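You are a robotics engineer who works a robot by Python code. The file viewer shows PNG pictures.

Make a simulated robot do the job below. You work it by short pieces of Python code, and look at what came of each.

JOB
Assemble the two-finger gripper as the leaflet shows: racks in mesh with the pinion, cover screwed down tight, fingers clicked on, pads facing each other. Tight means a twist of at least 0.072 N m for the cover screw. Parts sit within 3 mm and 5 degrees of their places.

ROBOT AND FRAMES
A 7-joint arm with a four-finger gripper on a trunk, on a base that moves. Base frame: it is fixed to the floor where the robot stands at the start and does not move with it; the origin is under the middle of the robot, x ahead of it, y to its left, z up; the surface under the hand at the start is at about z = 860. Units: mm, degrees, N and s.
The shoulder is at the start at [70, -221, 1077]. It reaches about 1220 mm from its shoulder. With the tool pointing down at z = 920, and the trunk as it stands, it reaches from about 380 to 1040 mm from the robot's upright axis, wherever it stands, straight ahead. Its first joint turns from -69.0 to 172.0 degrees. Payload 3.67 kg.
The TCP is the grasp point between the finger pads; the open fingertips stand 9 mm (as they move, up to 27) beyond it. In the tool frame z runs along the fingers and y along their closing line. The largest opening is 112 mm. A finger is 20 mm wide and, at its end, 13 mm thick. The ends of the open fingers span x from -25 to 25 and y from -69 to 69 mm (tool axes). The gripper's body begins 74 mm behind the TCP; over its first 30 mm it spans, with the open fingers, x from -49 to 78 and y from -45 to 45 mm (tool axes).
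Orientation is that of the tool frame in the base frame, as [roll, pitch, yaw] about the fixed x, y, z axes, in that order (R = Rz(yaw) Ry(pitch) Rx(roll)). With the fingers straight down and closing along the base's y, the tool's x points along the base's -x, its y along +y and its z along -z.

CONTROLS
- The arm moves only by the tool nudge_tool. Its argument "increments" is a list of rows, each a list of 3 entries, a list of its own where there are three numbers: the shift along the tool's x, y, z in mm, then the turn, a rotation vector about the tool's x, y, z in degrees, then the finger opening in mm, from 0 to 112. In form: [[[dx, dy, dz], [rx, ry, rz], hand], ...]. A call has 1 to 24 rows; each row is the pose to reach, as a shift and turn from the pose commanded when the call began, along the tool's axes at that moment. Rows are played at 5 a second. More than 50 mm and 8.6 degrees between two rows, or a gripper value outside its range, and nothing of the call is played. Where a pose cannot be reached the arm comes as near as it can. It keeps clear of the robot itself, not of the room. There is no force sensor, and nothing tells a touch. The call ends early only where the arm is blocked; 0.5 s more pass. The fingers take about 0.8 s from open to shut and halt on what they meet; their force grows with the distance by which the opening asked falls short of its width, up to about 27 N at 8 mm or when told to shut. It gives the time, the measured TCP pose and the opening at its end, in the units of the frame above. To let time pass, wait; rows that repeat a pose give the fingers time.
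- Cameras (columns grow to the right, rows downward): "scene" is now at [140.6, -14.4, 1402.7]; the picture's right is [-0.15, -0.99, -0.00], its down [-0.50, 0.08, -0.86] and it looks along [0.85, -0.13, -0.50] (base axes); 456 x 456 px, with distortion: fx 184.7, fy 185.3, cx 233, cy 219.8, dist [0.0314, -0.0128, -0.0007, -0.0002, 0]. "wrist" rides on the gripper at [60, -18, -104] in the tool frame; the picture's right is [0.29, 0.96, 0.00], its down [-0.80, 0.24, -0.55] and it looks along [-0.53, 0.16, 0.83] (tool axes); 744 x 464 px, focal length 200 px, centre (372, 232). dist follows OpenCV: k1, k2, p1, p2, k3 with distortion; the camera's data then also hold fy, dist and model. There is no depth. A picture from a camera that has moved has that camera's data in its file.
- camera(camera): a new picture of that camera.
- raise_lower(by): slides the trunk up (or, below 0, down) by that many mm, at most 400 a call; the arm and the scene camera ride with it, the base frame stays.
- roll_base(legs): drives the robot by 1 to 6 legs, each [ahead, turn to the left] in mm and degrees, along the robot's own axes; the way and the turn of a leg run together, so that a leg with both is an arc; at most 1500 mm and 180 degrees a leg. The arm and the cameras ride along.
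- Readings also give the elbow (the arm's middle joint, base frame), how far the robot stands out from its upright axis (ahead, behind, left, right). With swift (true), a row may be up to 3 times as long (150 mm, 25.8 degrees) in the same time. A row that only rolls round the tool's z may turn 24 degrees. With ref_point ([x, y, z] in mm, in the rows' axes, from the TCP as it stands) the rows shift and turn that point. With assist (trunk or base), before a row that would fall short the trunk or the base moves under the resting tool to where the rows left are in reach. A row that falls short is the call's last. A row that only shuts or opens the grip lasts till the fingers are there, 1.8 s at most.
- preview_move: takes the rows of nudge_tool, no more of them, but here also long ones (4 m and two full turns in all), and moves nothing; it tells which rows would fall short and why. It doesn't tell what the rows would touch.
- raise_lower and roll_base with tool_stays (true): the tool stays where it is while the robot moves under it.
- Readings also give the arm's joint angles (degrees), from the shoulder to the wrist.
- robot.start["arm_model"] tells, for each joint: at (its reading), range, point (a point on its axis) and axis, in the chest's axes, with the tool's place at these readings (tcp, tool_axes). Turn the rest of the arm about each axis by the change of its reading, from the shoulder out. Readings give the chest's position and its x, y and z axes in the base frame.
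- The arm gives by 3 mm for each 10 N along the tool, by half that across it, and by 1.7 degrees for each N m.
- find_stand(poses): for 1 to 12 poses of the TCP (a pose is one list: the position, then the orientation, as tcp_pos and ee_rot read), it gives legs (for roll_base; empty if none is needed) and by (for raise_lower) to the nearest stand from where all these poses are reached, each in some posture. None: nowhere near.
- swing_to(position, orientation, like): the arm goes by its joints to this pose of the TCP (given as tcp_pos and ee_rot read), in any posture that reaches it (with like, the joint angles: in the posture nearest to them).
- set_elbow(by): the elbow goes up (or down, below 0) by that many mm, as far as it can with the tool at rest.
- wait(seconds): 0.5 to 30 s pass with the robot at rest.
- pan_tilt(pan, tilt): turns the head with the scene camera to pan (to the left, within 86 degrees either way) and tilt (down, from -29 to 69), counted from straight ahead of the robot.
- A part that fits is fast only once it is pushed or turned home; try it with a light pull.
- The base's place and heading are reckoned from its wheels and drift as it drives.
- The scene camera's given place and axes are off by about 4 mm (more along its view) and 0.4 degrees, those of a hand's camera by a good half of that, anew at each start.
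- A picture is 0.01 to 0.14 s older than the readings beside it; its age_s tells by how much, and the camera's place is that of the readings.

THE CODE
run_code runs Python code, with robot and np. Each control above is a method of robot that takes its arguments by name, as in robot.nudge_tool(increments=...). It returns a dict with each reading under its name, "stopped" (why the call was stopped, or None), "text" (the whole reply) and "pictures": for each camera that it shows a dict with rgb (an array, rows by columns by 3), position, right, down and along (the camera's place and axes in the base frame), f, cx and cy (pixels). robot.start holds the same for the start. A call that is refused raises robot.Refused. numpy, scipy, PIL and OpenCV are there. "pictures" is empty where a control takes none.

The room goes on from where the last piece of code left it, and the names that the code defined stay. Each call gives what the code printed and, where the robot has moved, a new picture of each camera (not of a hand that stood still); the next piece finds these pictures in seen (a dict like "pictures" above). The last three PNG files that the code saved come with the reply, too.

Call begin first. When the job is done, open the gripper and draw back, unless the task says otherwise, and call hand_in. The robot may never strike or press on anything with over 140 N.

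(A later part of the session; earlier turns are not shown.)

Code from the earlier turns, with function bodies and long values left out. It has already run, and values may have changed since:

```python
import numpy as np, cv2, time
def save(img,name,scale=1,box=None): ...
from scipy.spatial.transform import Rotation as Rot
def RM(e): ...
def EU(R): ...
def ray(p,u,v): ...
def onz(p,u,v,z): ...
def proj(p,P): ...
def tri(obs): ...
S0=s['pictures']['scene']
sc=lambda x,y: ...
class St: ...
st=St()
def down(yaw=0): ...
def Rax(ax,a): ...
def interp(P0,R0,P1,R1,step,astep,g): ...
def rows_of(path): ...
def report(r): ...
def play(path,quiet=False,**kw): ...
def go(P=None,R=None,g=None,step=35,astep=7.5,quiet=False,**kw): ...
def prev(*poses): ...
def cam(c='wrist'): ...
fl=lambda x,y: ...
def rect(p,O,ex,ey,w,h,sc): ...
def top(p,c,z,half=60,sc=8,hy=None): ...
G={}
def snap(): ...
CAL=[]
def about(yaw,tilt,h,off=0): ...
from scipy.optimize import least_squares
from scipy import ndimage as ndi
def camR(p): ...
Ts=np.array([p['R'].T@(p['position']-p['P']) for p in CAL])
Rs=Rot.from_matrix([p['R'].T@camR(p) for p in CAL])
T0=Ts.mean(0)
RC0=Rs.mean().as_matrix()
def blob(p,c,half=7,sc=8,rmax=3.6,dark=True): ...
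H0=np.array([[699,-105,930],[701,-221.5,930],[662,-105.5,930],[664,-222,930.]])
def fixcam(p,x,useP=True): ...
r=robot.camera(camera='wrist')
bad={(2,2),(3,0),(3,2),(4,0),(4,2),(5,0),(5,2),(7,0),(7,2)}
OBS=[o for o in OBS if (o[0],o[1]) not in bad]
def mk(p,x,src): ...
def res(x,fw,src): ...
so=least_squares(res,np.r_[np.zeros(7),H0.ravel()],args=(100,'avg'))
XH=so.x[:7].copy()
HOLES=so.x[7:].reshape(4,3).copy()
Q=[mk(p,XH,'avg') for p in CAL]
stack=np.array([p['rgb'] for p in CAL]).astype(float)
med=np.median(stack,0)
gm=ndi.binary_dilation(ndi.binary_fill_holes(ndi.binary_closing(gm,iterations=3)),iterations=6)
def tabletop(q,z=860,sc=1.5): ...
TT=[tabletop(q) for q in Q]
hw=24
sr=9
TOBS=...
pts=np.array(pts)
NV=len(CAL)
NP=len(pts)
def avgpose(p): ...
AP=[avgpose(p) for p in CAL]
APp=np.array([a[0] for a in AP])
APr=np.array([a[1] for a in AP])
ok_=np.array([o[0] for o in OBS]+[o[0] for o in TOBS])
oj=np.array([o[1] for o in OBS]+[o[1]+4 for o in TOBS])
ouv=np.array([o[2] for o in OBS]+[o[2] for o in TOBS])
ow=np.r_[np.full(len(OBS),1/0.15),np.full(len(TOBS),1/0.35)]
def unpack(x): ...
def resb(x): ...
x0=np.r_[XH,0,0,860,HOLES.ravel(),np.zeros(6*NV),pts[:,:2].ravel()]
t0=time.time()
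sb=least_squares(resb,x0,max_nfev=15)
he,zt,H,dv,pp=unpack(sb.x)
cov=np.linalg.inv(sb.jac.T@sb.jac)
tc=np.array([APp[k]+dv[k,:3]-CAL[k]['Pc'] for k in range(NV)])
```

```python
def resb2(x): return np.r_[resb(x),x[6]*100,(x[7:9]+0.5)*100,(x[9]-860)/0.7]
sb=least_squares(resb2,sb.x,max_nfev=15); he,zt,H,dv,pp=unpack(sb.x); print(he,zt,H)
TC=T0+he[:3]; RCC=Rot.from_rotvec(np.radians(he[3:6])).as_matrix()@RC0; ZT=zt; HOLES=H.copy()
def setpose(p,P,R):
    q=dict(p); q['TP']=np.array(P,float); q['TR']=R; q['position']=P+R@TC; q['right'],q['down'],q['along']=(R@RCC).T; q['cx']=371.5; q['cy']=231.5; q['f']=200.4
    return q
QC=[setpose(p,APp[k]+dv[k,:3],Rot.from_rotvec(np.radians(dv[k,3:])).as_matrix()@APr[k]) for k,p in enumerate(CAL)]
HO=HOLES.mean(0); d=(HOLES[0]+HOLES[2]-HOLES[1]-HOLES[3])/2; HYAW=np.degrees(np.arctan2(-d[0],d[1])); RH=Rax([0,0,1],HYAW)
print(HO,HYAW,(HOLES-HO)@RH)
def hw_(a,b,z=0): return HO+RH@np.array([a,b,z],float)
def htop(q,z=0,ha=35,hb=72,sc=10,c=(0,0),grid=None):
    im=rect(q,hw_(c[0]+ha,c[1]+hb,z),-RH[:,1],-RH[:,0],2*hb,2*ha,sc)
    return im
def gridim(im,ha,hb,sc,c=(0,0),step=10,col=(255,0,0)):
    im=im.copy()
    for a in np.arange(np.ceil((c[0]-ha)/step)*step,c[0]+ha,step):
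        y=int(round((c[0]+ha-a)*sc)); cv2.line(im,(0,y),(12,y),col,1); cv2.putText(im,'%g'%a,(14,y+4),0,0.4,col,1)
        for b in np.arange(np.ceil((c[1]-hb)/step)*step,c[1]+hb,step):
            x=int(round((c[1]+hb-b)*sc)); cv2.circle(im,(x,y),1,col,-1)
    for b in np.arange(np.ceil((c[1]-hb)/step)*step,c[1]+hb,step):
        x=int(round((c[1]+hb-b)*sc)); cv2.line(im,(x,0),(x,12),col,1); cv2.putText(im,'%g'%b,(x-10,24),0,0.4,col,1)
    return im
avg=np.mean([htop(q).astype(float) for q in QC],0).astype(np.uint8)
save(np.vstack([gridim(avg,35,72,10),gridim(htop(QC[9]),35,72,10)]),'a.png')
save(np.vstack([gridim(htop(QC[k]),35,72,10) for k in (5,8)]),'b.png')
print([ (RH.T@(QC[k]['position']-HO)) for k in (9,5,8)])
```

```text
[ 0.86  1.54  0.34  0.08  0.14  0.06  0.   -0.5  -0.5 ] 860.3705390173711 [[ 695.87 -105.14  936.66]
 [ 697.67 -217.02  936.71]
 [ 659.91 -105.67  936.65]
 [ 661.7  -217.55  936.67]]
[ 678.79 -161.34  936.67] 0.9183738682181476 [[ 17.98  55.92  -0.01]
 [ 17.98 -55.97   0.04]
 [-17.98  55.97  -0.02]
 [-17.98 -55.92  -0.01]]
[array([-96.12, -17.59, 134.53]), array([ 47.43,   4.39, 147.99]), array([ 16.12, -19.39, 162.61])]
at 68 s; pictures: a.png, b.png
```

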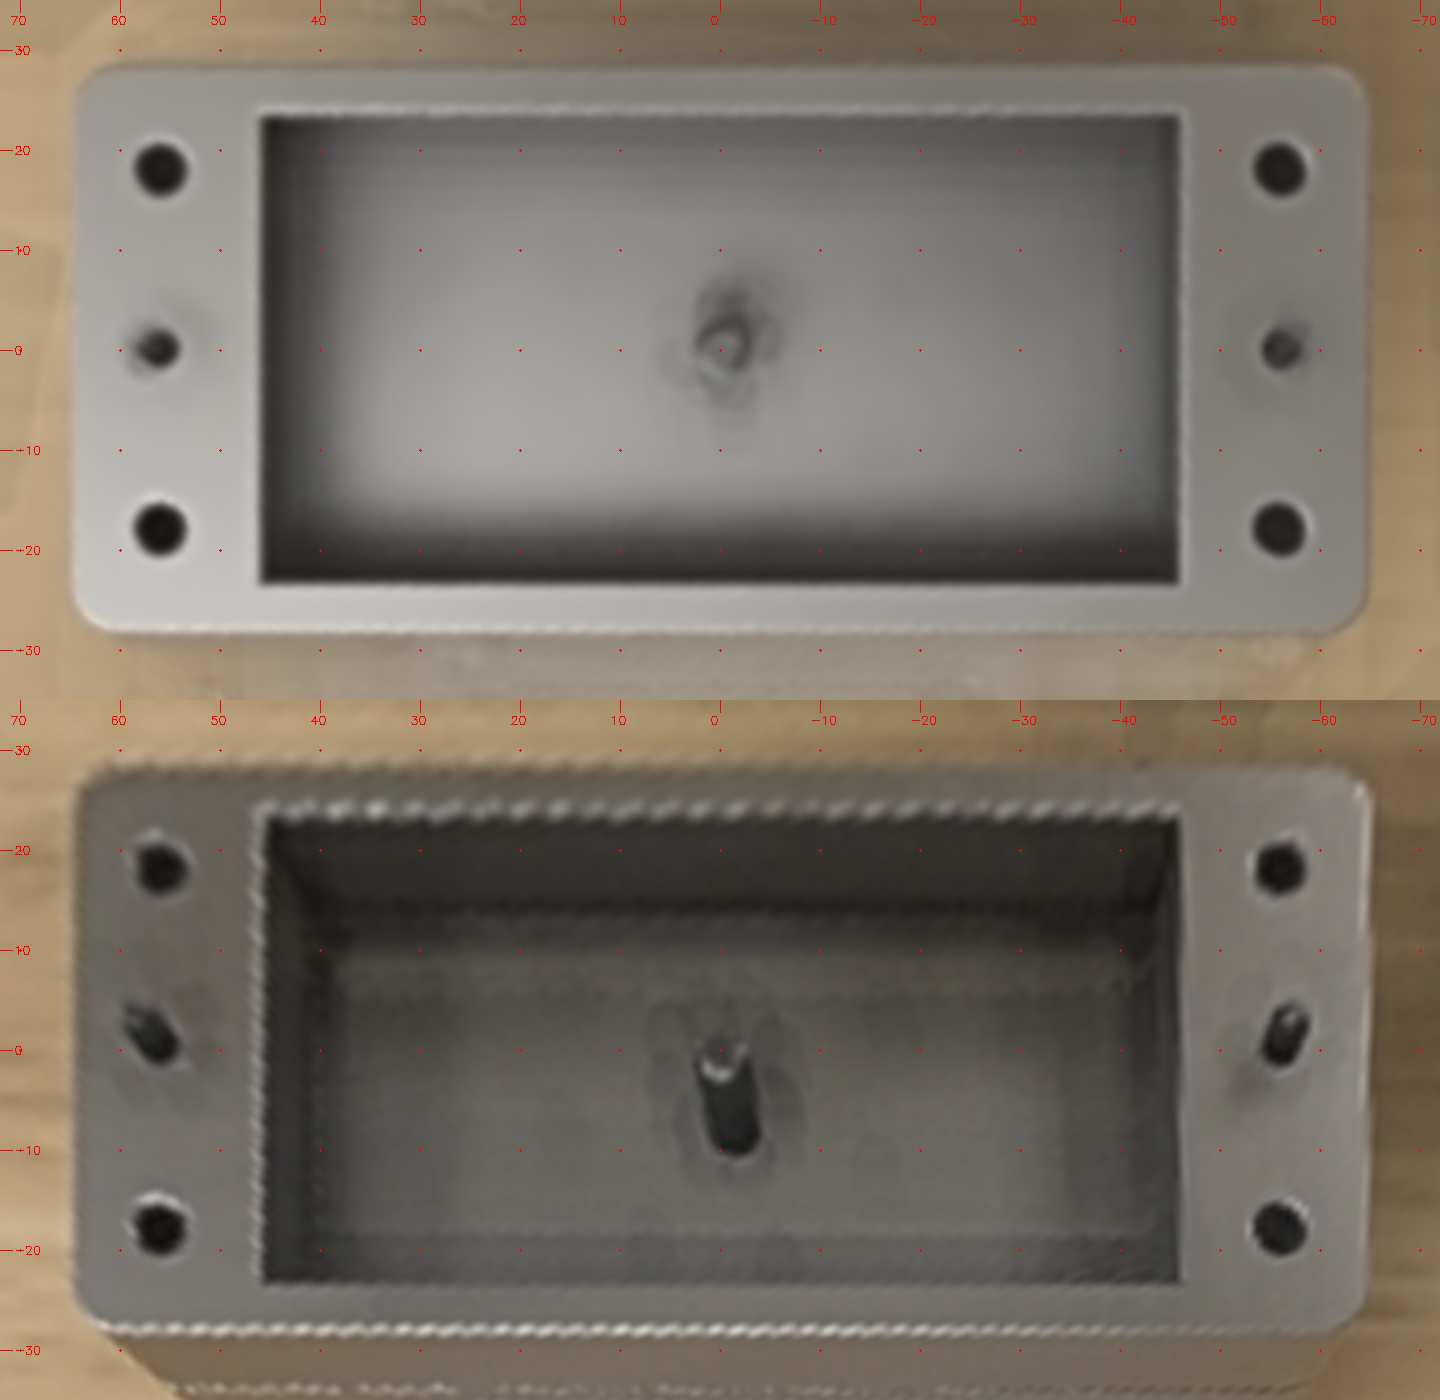

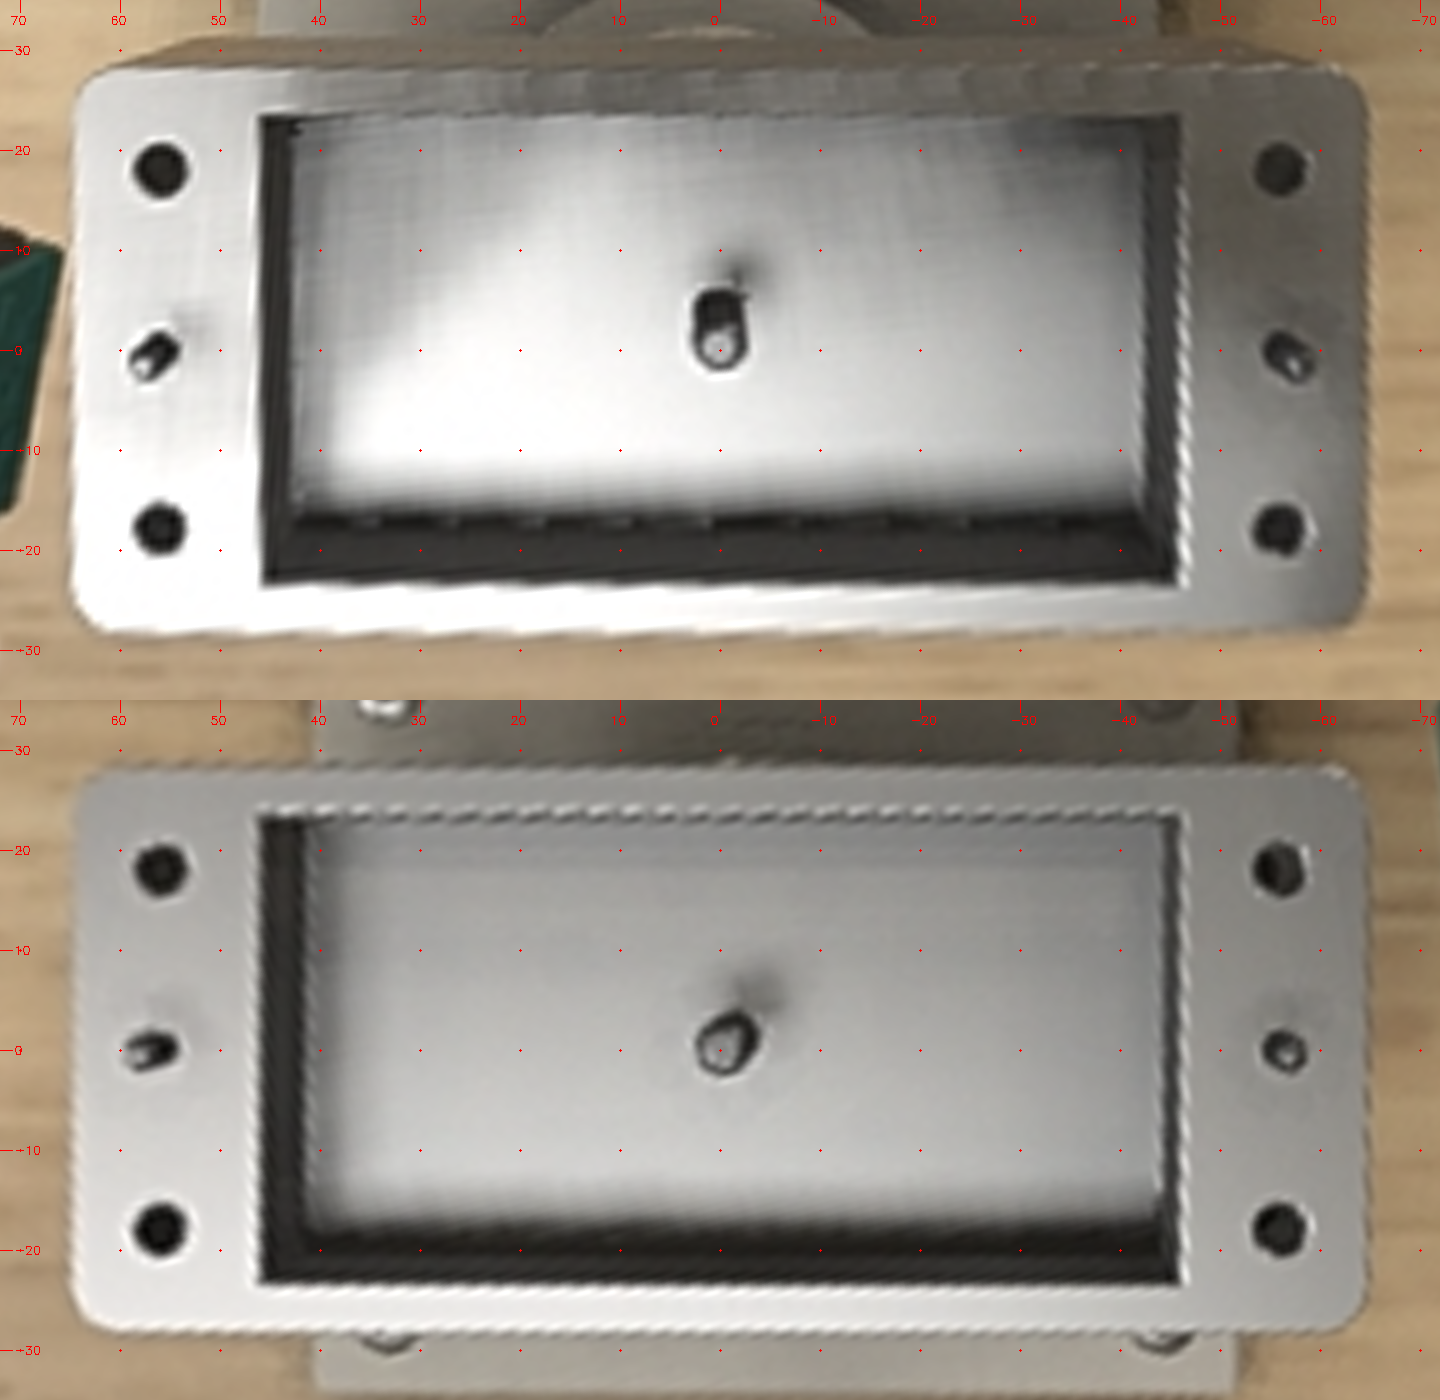

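```python
def toolcam(p): return setpose(p,np.zeros(3),np.eye(3))
def tside(p,y,x0=-35,x1=35,z0=-30,z1=40,sc=6,grid=True):
    im=rect(toolcam(p),[x0,y,z0],[1,0,0],[0,0,1],x1-x0,z1-z0,sc).copy()
    if grid:
        for x in range(int(np.ceil(x0/10)*10),int(x1),10):
            cv2.putText(im,str(x),(int((x-x0)*sc)-8,12),0,0.4,(255,0,0),1)
            for z in range(int(np.ceil(z0/10)*10),int(z1),10): cv2.circle(im,(int((x-x0)*sc),int((z-z0)*sc)),1,(255,0,0),-1)
        for z in range(int(np.ceil(z0/10)*10),int(z1),10): cv2.putText(im,str(z),(2,int((z-z0)*sc)+4),0,0.4,(255,0,0),1)
    return im
save(np.vstack([np.hstack([tside(G[g],g/2) for g in gs]) for gs in [(112,80,60),(45,30,15)]]+[np.hstack([tside(G[g],-g/2) for g in (112,80,60)])]),'a.png')
```

```text
at 68 s; pictures: a.png
```

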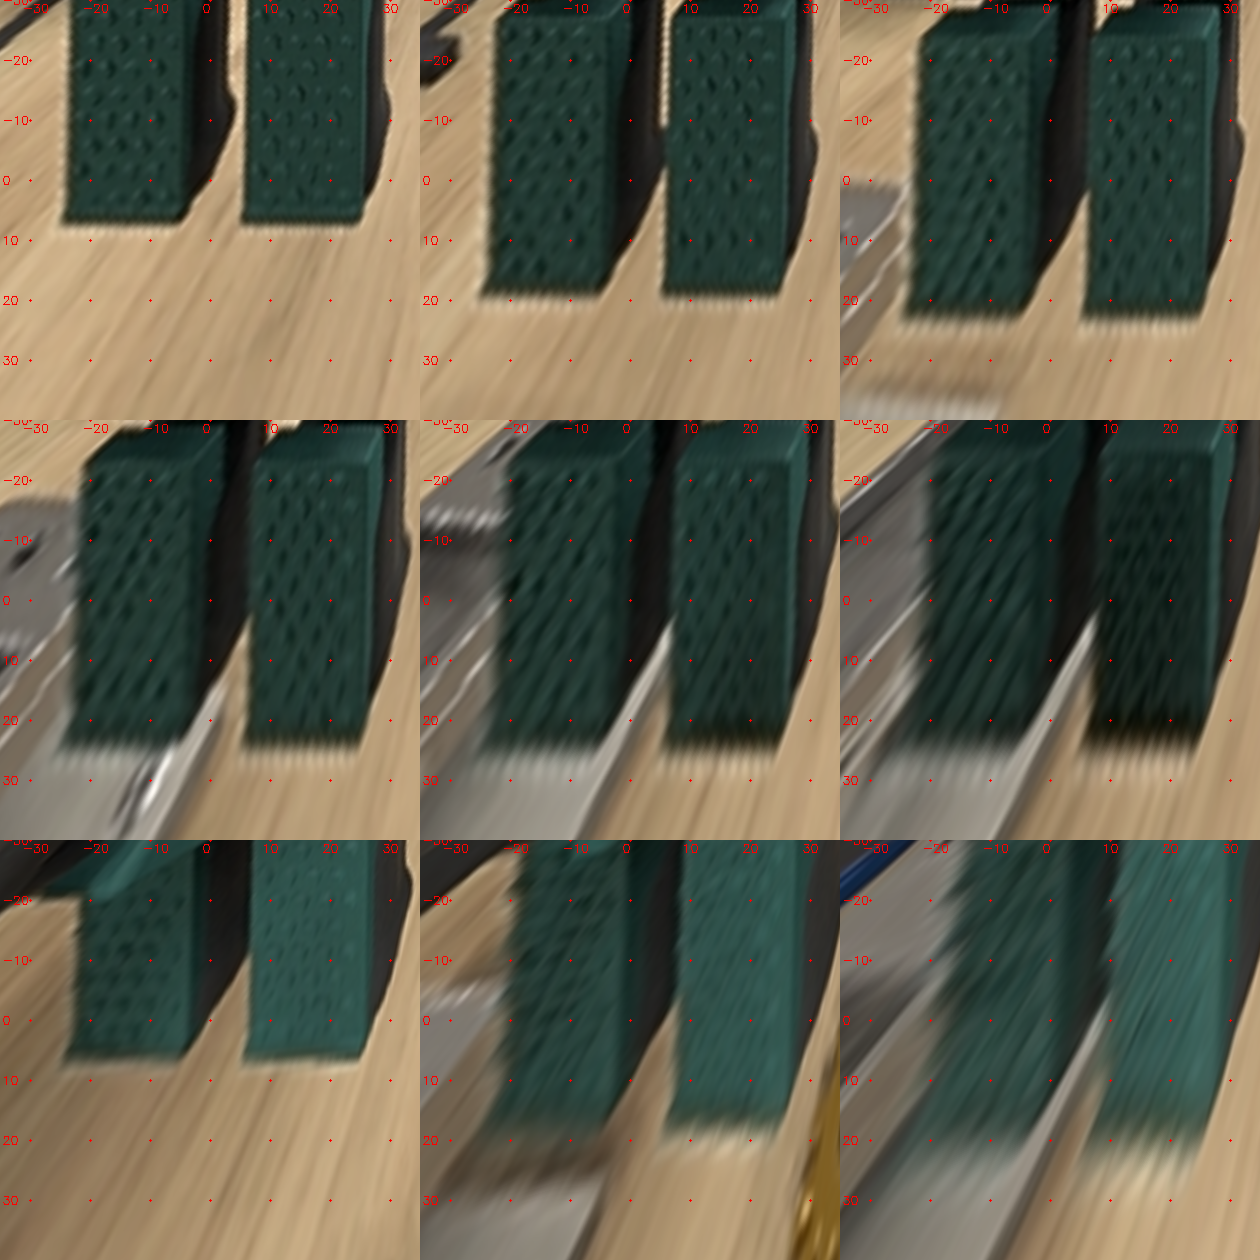

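```python
go([660,-180,1010]); go([560,-235,960])
for i in range(6):
    p=robot.camera(camera='wrist')['pictures']['wrist']; R1=camR(p)@RC0.T; P1=p['position']-R1@T0
    print('pic',P1-st.P,p['age_s'])
    r=robot.wait(seconds=0.5); print('   read',np.array(r['tcp_pos'])-st.P,r['chest position'],r['joint angles'])
for i in range(4):
    r=play([(st.P,st.R,st.g)])
    p=robot.camera(camera='wrist')['pictures']['wrist']; R1=camR(p)@RC0.T; P1=p['position']-R1@T0
    print('pic',P1-st.P,p['age_s'])
```

```text
t 68.6 tcp [ 658.9 -180.1 1010.9] err [-1.1 -0.1  0.9] rerr [-0.  -0.3 -0.2] gap 112.1 J [154.  21.  22. 114. -36. -52.  35.] 
t 69.9 tcp [ 558.2 -234.1  961.6] err [-1.8  0.9  1.6] rerr [-0.  -0.4 -0.3] gap 112.1 J [160.  25.  13. 129. -42. -43.  39.] 
pic [-1.06  0.57 -0.08] 0.044
   read [-0.8 -0.3 -0.1] [1.4, -0.1, 1077.4] [159.8, 24.8, 13.4, 128.8, -42.5, -43.5, 38.6]
pic [-0.84  0.68  0.65] 0.056
   read [-0.8 -0.1  0.1] [1.3, 0.0, 1077.4] [159.7, 24.8, 13.4, 128.8, -42.5, -43.5, 38.6]
pic [-0.83  0.88  0.75] 0.034
   read [-0.7 -0.1  0.1] [1.3, 0.0, 1077.4] [159.7, 24.8, 13.4, 128.8, -42.5, -43.5, 38.6]
pic [-0.73  0.88  0.75] 0.046
   read [-0.7 -0.1  0.1] [1.4, 0.0, 1077.4] [159.7, 24.8, 13.4, 128.8, -42.5, -43.5, 38.6]
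pic [-0.73  0.88  0.75] 0.025
   read [-0.7 -0.1  0.1] [1.3, 0.0, 1077.4] [159.7, 24.8, 13.4, 128.8, -42.5, -43.5, 38.6]
pic [-0.83  0.88  0.75] 0.037
   read [-0.7 -0.1  0.1] [1.3, 0.0, 1077.4] [159.7, 24.8, 13.4, 128.8, -42.5, -43.5, 38.6]
t 73.2 tcp [ 559.3 -235.1  960.1] err [-0.7 -0.1  0.1] rerr [-0.1 -0.2 -0.3] gap 112.1 J [160.  25.  13. 129. -42. -44.  39.] 
pic [-0.83  0.88  0.75] 0.04
t 73.5 tcp [ 559.3 -235.1  960.1] err [-0.7 -0.1  0.1] rerr [-0.1 -0.2 -0.3] gap 112.1 J [160.  25.  13. 129. -42. -44.  39.] 
pic [-0.73  0.88  0.75] 0.041
t 73.8 tcp [ 559.3 -235.1  960.1] err [-0.7 -0.1  0.1] rerr [-0.1 -0.2 -0.3] gap 112.1 J [160.  25.  13. 129. -42. -44.  39.] 
pic [-0.83  0.88  0.75] 0.042
t 74.1 tcp [ 559.3 -235.1  960.1] err [-0.7 -0.1  0.1] rerr [-0.1 -0.2 -0.3] gap 112.1 J [160.  25.  13. 129. -42. -44.  39.] 
pic [-0.83  0.88  0.75] 0.043
at 74 s; pictures: scene, wrist
```

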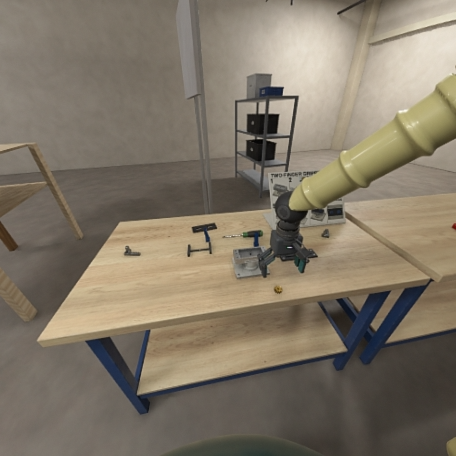

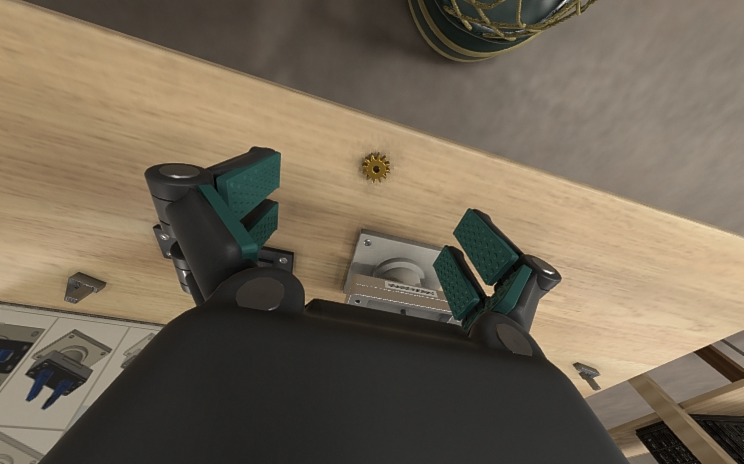

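```python
BIAS=np.array([0,-0.6,0.8])
def snap(w=0.6,wait=0.6):
    r=robot.wait(seconds=wait); st.last=r
    p=dict(robot.camera(camera='wrist')['pictures']['wrist'])
    p['P']=np.array(r['tcp_pos'],float); p['R']=RM(r['ee_rot']); p['g']=r['finger_gap']; p['Pc']=st.P.copy(); p['Rc']=st.R.copy()
    Pa,Ra=avgpose(p); p['Pa']=Pa
    return setpose(p,w*Pa+(1-w)*(st.P+BIAS),Ra)
def wtop(q,c,z,ha=30,hb=30,sc=10,yaw=0,step=10):
    R=Rax([0,0,1],yaw); c=np.array([c[0],c[1],z],float)
    im=rect(q,c+R@np.array([ha,hb,0]),-R[:,1],-R[:,0],2*hb,2*ha,sc)
    return gridim(im,ha,hb,sc,step=step) if step else im
PV=[]
for yaw,off in [(0,25),(90,25),(0,60)]:
    R=down(yaw); go(np.array([552,-234,905])-R@np.array([off,0,0]),R,quiet=True); PV.append(snap())
save(np.hstack([wtop(q,[552,-234],ZT+12,22,22,12) for q in PV]),'a.png')
go([600,-280,1000],down(0),quiet=True); go([810,-590,1000],quiet=True)
RV=[]
for yaw,off in [(0,-10),(0,30),(60,20),(-60,20)]:
    R=down(yaw); go(np.array([835,-595,925])-R@np.array([off,0,0]),R,quiet=True); RV.append(snap())
save(np.vstack([np.hstack([wtop(q,[840,-595],ZT+12,45,35,9,yaw=-27) for q in RV[i:i+2]]) for i in (0,2)]),'b.png')
print([q['position'] for q in RV])
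```

```text
[array([ 764.15, -614.42, 1028.6 ]), array([ 804.62, -613.18, 1028.23]), array([ 828.81, -640.56, 1029.34]), array([ 799.45, -569.12, 1029.31])]
at 97 s; pictures: scene, wrist, a.png, b.png
```

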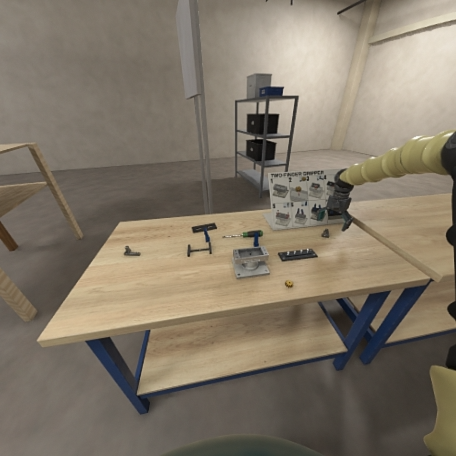

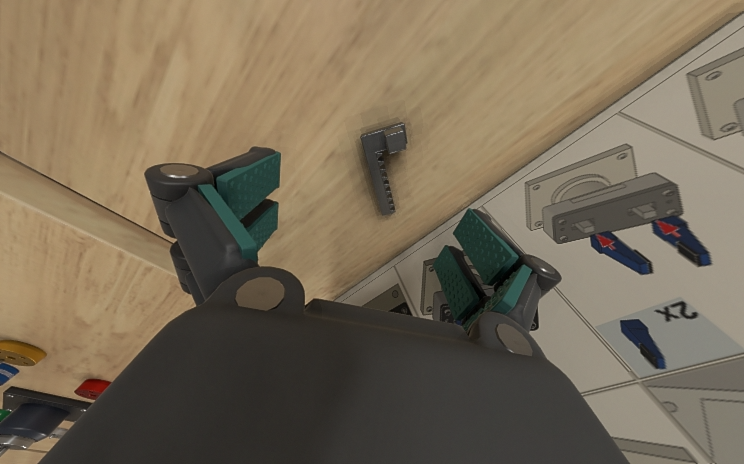

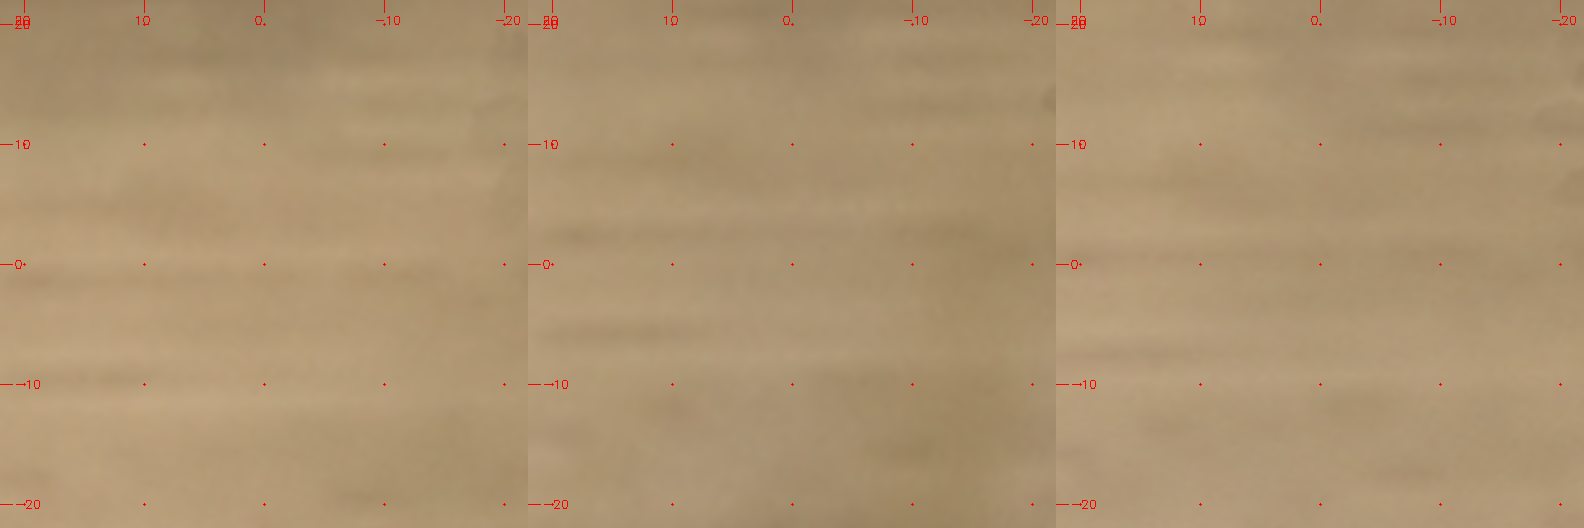

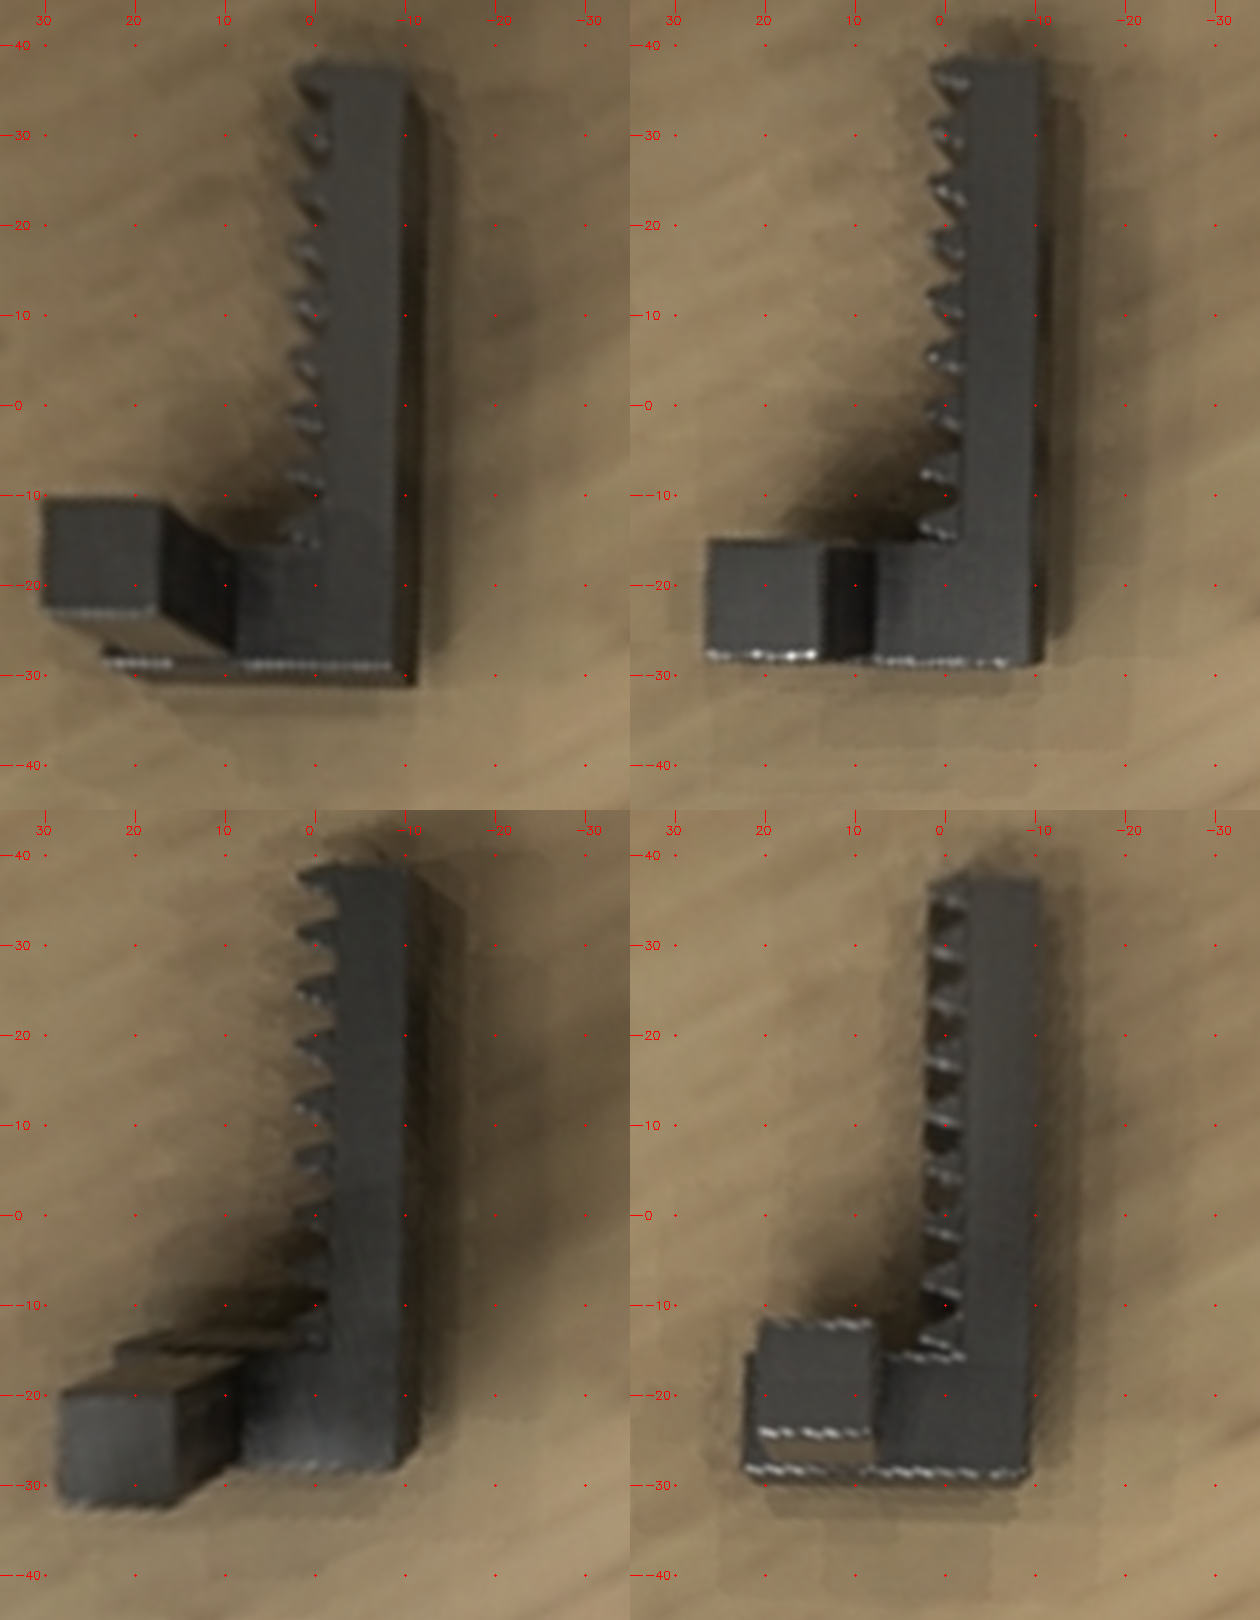

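```python
save(np.vstack([q['rgb'] for q in PV]),'a.png')
print([(q['TP'],q['Pc'],q['g']) for q in PV])
S2=cam('scene')
save(np.hstack([S0['rgb'][230:320,220:340],S2['rgb'][230:320,220:340]]),'b.png',6)
print(onz(S0,278,289.4,868),onz(S2,289,284,868))
```

```text
[(array([ 576.84, -234.42,  904.61]), array([ 577., -234.,  905.]), 112.1), (array([ 552.44, -209.49,  906.34]), array([ 552., -209.,  905.]), 112.1), (array([ 611.8 , -234.08,  905.94]), array([ 612., -234.,  905.]), 112.1)]
[ 549.97 -236.17  868.  ] [ 566.93 -284.19  868.  ]
at 97 s; pictures: a.png, b.png
```

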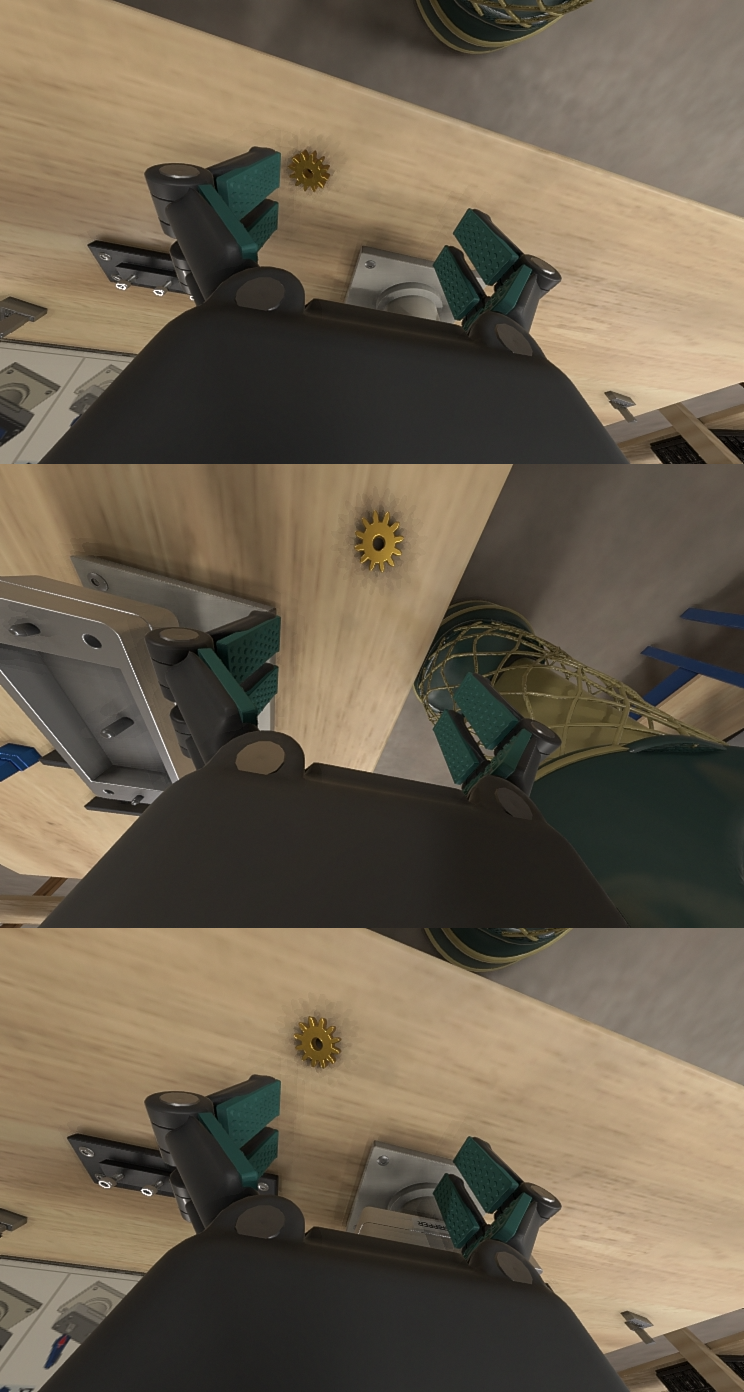

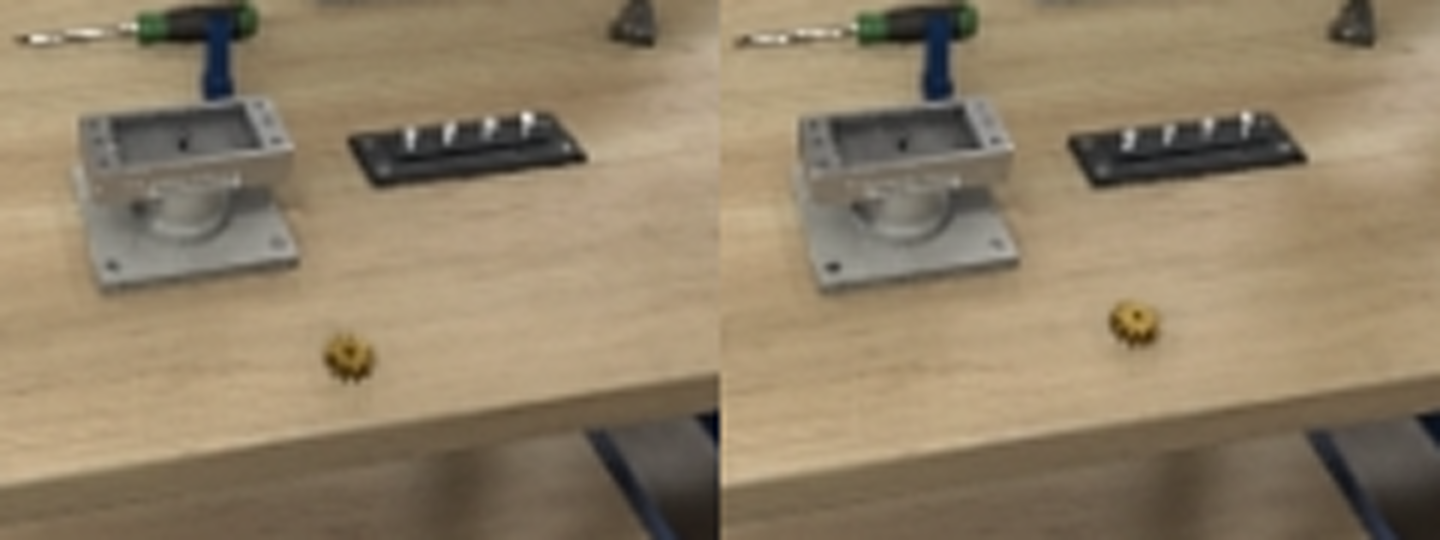

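```python
go([810,-590,1000],down(0),quiet=True); go([600,-300,1000],quiet=True); go([590,-284,915],g=60)
q=snap(); PV.append(q)
save(np.vstack([np.hstack([wtop(q,[567,-284],ZT+12,22,22,12) for q in PV[i:i+2]]) for i in (0,2)]),'a.png')
print([q['position'] for q in PV])
```

```text
t 103.0 tcp [ 590.8 -286.1  917. ] err [ 0.8 -2.1  2. ] rerr [ 0.1  0.3 -0.1] gap 60.2 J [155.  28.  10. 125. -47. -42.  36.] 
[array([ 515.21, -251.06, 1008.06]), array([ 569.2 , -270.69, 1010.02]), array([ 550.94, -251.22, 1009.77]), array([ 529.92, -301.97, 1020.26])]
at 104 s; pictures: scene, wrist, a.png
```

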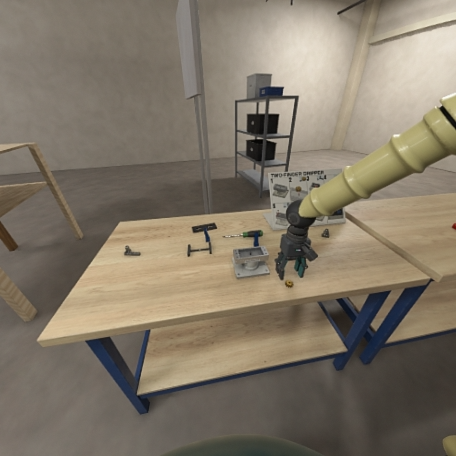

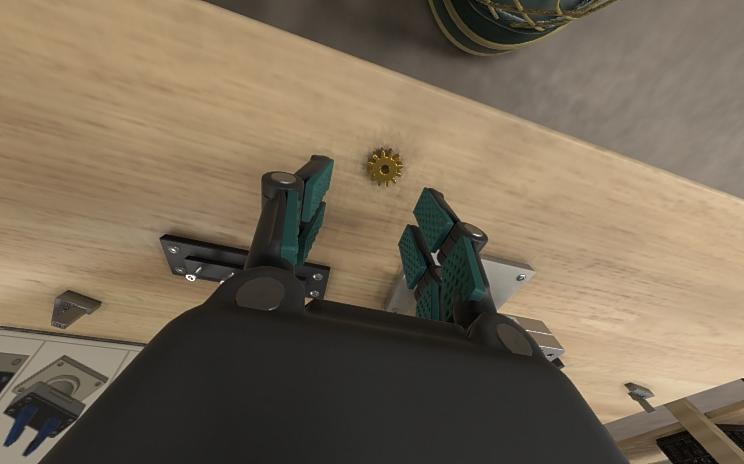

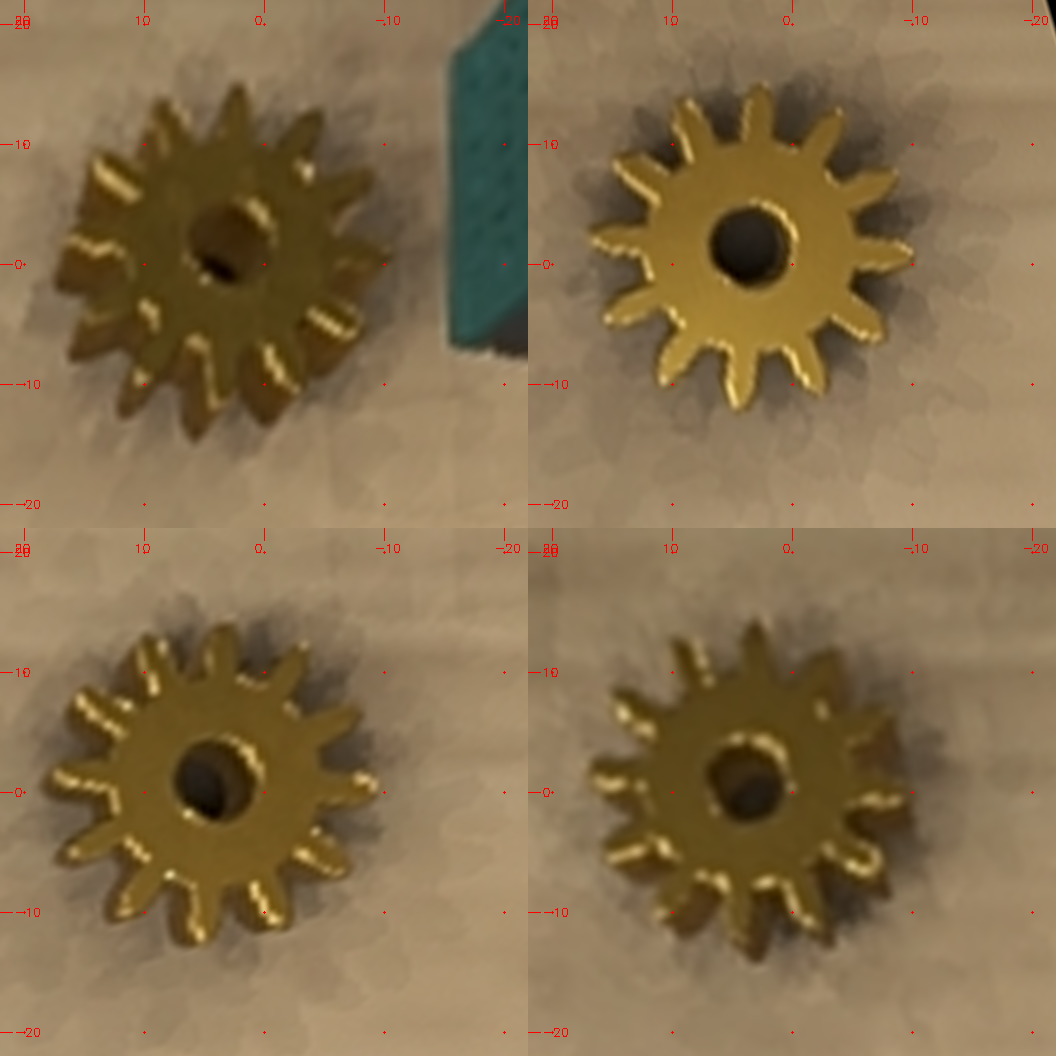

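```python
def settle(P,R=None,n=2,tol=0.35,quiet=False,**kw):
    # bring the fused pose to P
    P=np.array(P,float); go(P-BIAS,R,quiet=True,**kw); q=snap()
    for i in range(n):
        e=P-q['TP']
        if np.abs(e).max()<tol: break
        go(st.P+e,quiet=True); q=snap()
    if not quiet: print('at',q['TP'],'err',q['TP']-P,'cmd',st.P,'g',q['g'])
    return q
def ttop(q,z,c=(15,0),hx=25,hy=25,sc=10,step=10):
    # tool-frame plane z; picture up = -x (tool), left = +y
    im=rect(toolcam(q),[c[0]-hx,c[1]+hy,z],[0,-1,0],[1,0,0],2*hy,2*hx,sc).copy()
    if step:
        for x in np.arange(np.ceil((c[0]-hx)/step)*step,c[0]+hx,step):
            v=int(round((x-c[0]+hx)*sc)); cv2.putText(im,'x%g'%x,(2,v+4),0,0.4,(255,0,0),1)
            for y in np.arange(np.ceil((c[1]-hy)/step)*step,c[1]+hy,step): cv2.circle(im,(int(round((c[1]+hy-y)*sc)),v),1,(255,0,0),-1)
        for y in np.arange(np.ceil((c[1]-hy)/step)*step,c[1]+hy,step): cv2.putText(im,'y%g'%y,(int(round((c[1]+hy-y)*sc))-10,12),0,0.4,(255,0,0),1)
    return im
PIN=np.array([568.4,-280.6,ZT+12]); R=down(11.7)
go(PIN-R@[15,0,45],R,g=42,quiet=True)
go(PIN-R@[15,0,20]-BIAS,R,step=10,quiet=True); q=snap()
zz=q['TP'][2]-PIN[2]; print(q['TP'],zz)
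save(ttop(q,zz,sc=16,step=5),'a.png')
```

```text
[ 583.62 -278.21  892.65] 20.27734715991528
at 107 s; pictures: scene, wrist, a.png
```

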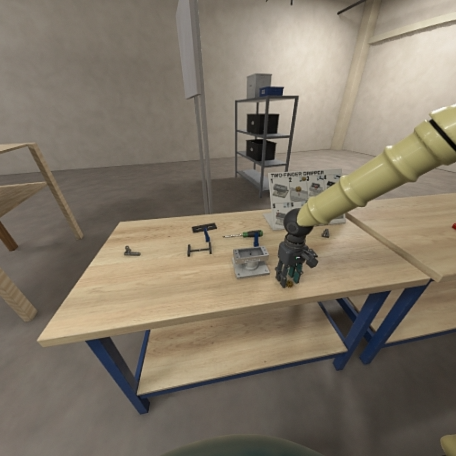

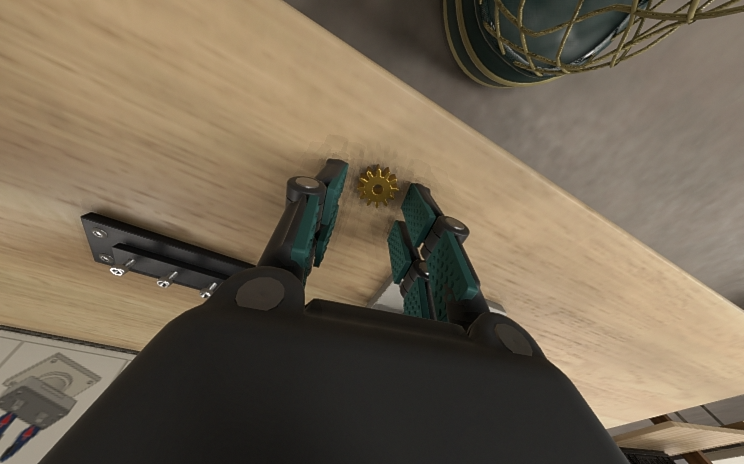

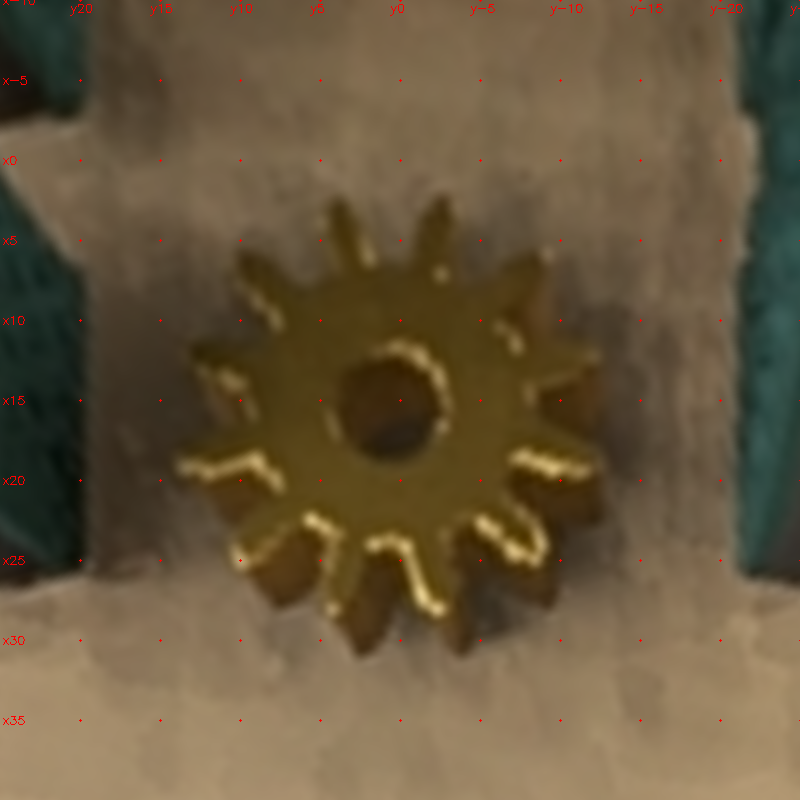

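```python
def grip(g,n=4,steps=None):
    seq=[(st.P,st.R,x) for x in (steps or [])]+[(st.P,st.R,g)]*n
    return play(seq)
def mv(dx=0,dy=0,dz=0,step=10,**kw): return go(st.P+[dx,dy,dz],step=step,**kw)
go(st.P+st.R@[0,0.6,0],quiet=True)
grip(20,steps=[36,32,28,24]); q0=snap()
mv(dz=40); q=snap()
save(np.hstack([ttop(q0,20.3,hx=20,hy=20,sc=16,step=5),ttop(q,20.3,hx=20,hy=20,sc=16,step=5)]),'a.png'); print(q0['TP'],q0['g'],q['g'])
```

```text
t 109.4 tcp [ 582.6 -277.2  893.3] err [-0.37 -0.83  1.73] rerr [ 0.18  0.14 -0.3 ] gap 26.5 J [152.  29.  11. 126. -52. -40.  29.] 
t 111.3 tcp [ 583.2 -278.1  932.4] err [ 0.23 -1.73  0.83] rerr [ 0.18  0.14 -0.3 ] gap 26.5 J [156.  31.  12. 126. -49. -45.  27.] 
[ 582.97 -277.11  892.59] 26.5 26.5
at 112 s; pictures: scene, wrist, a.png
```

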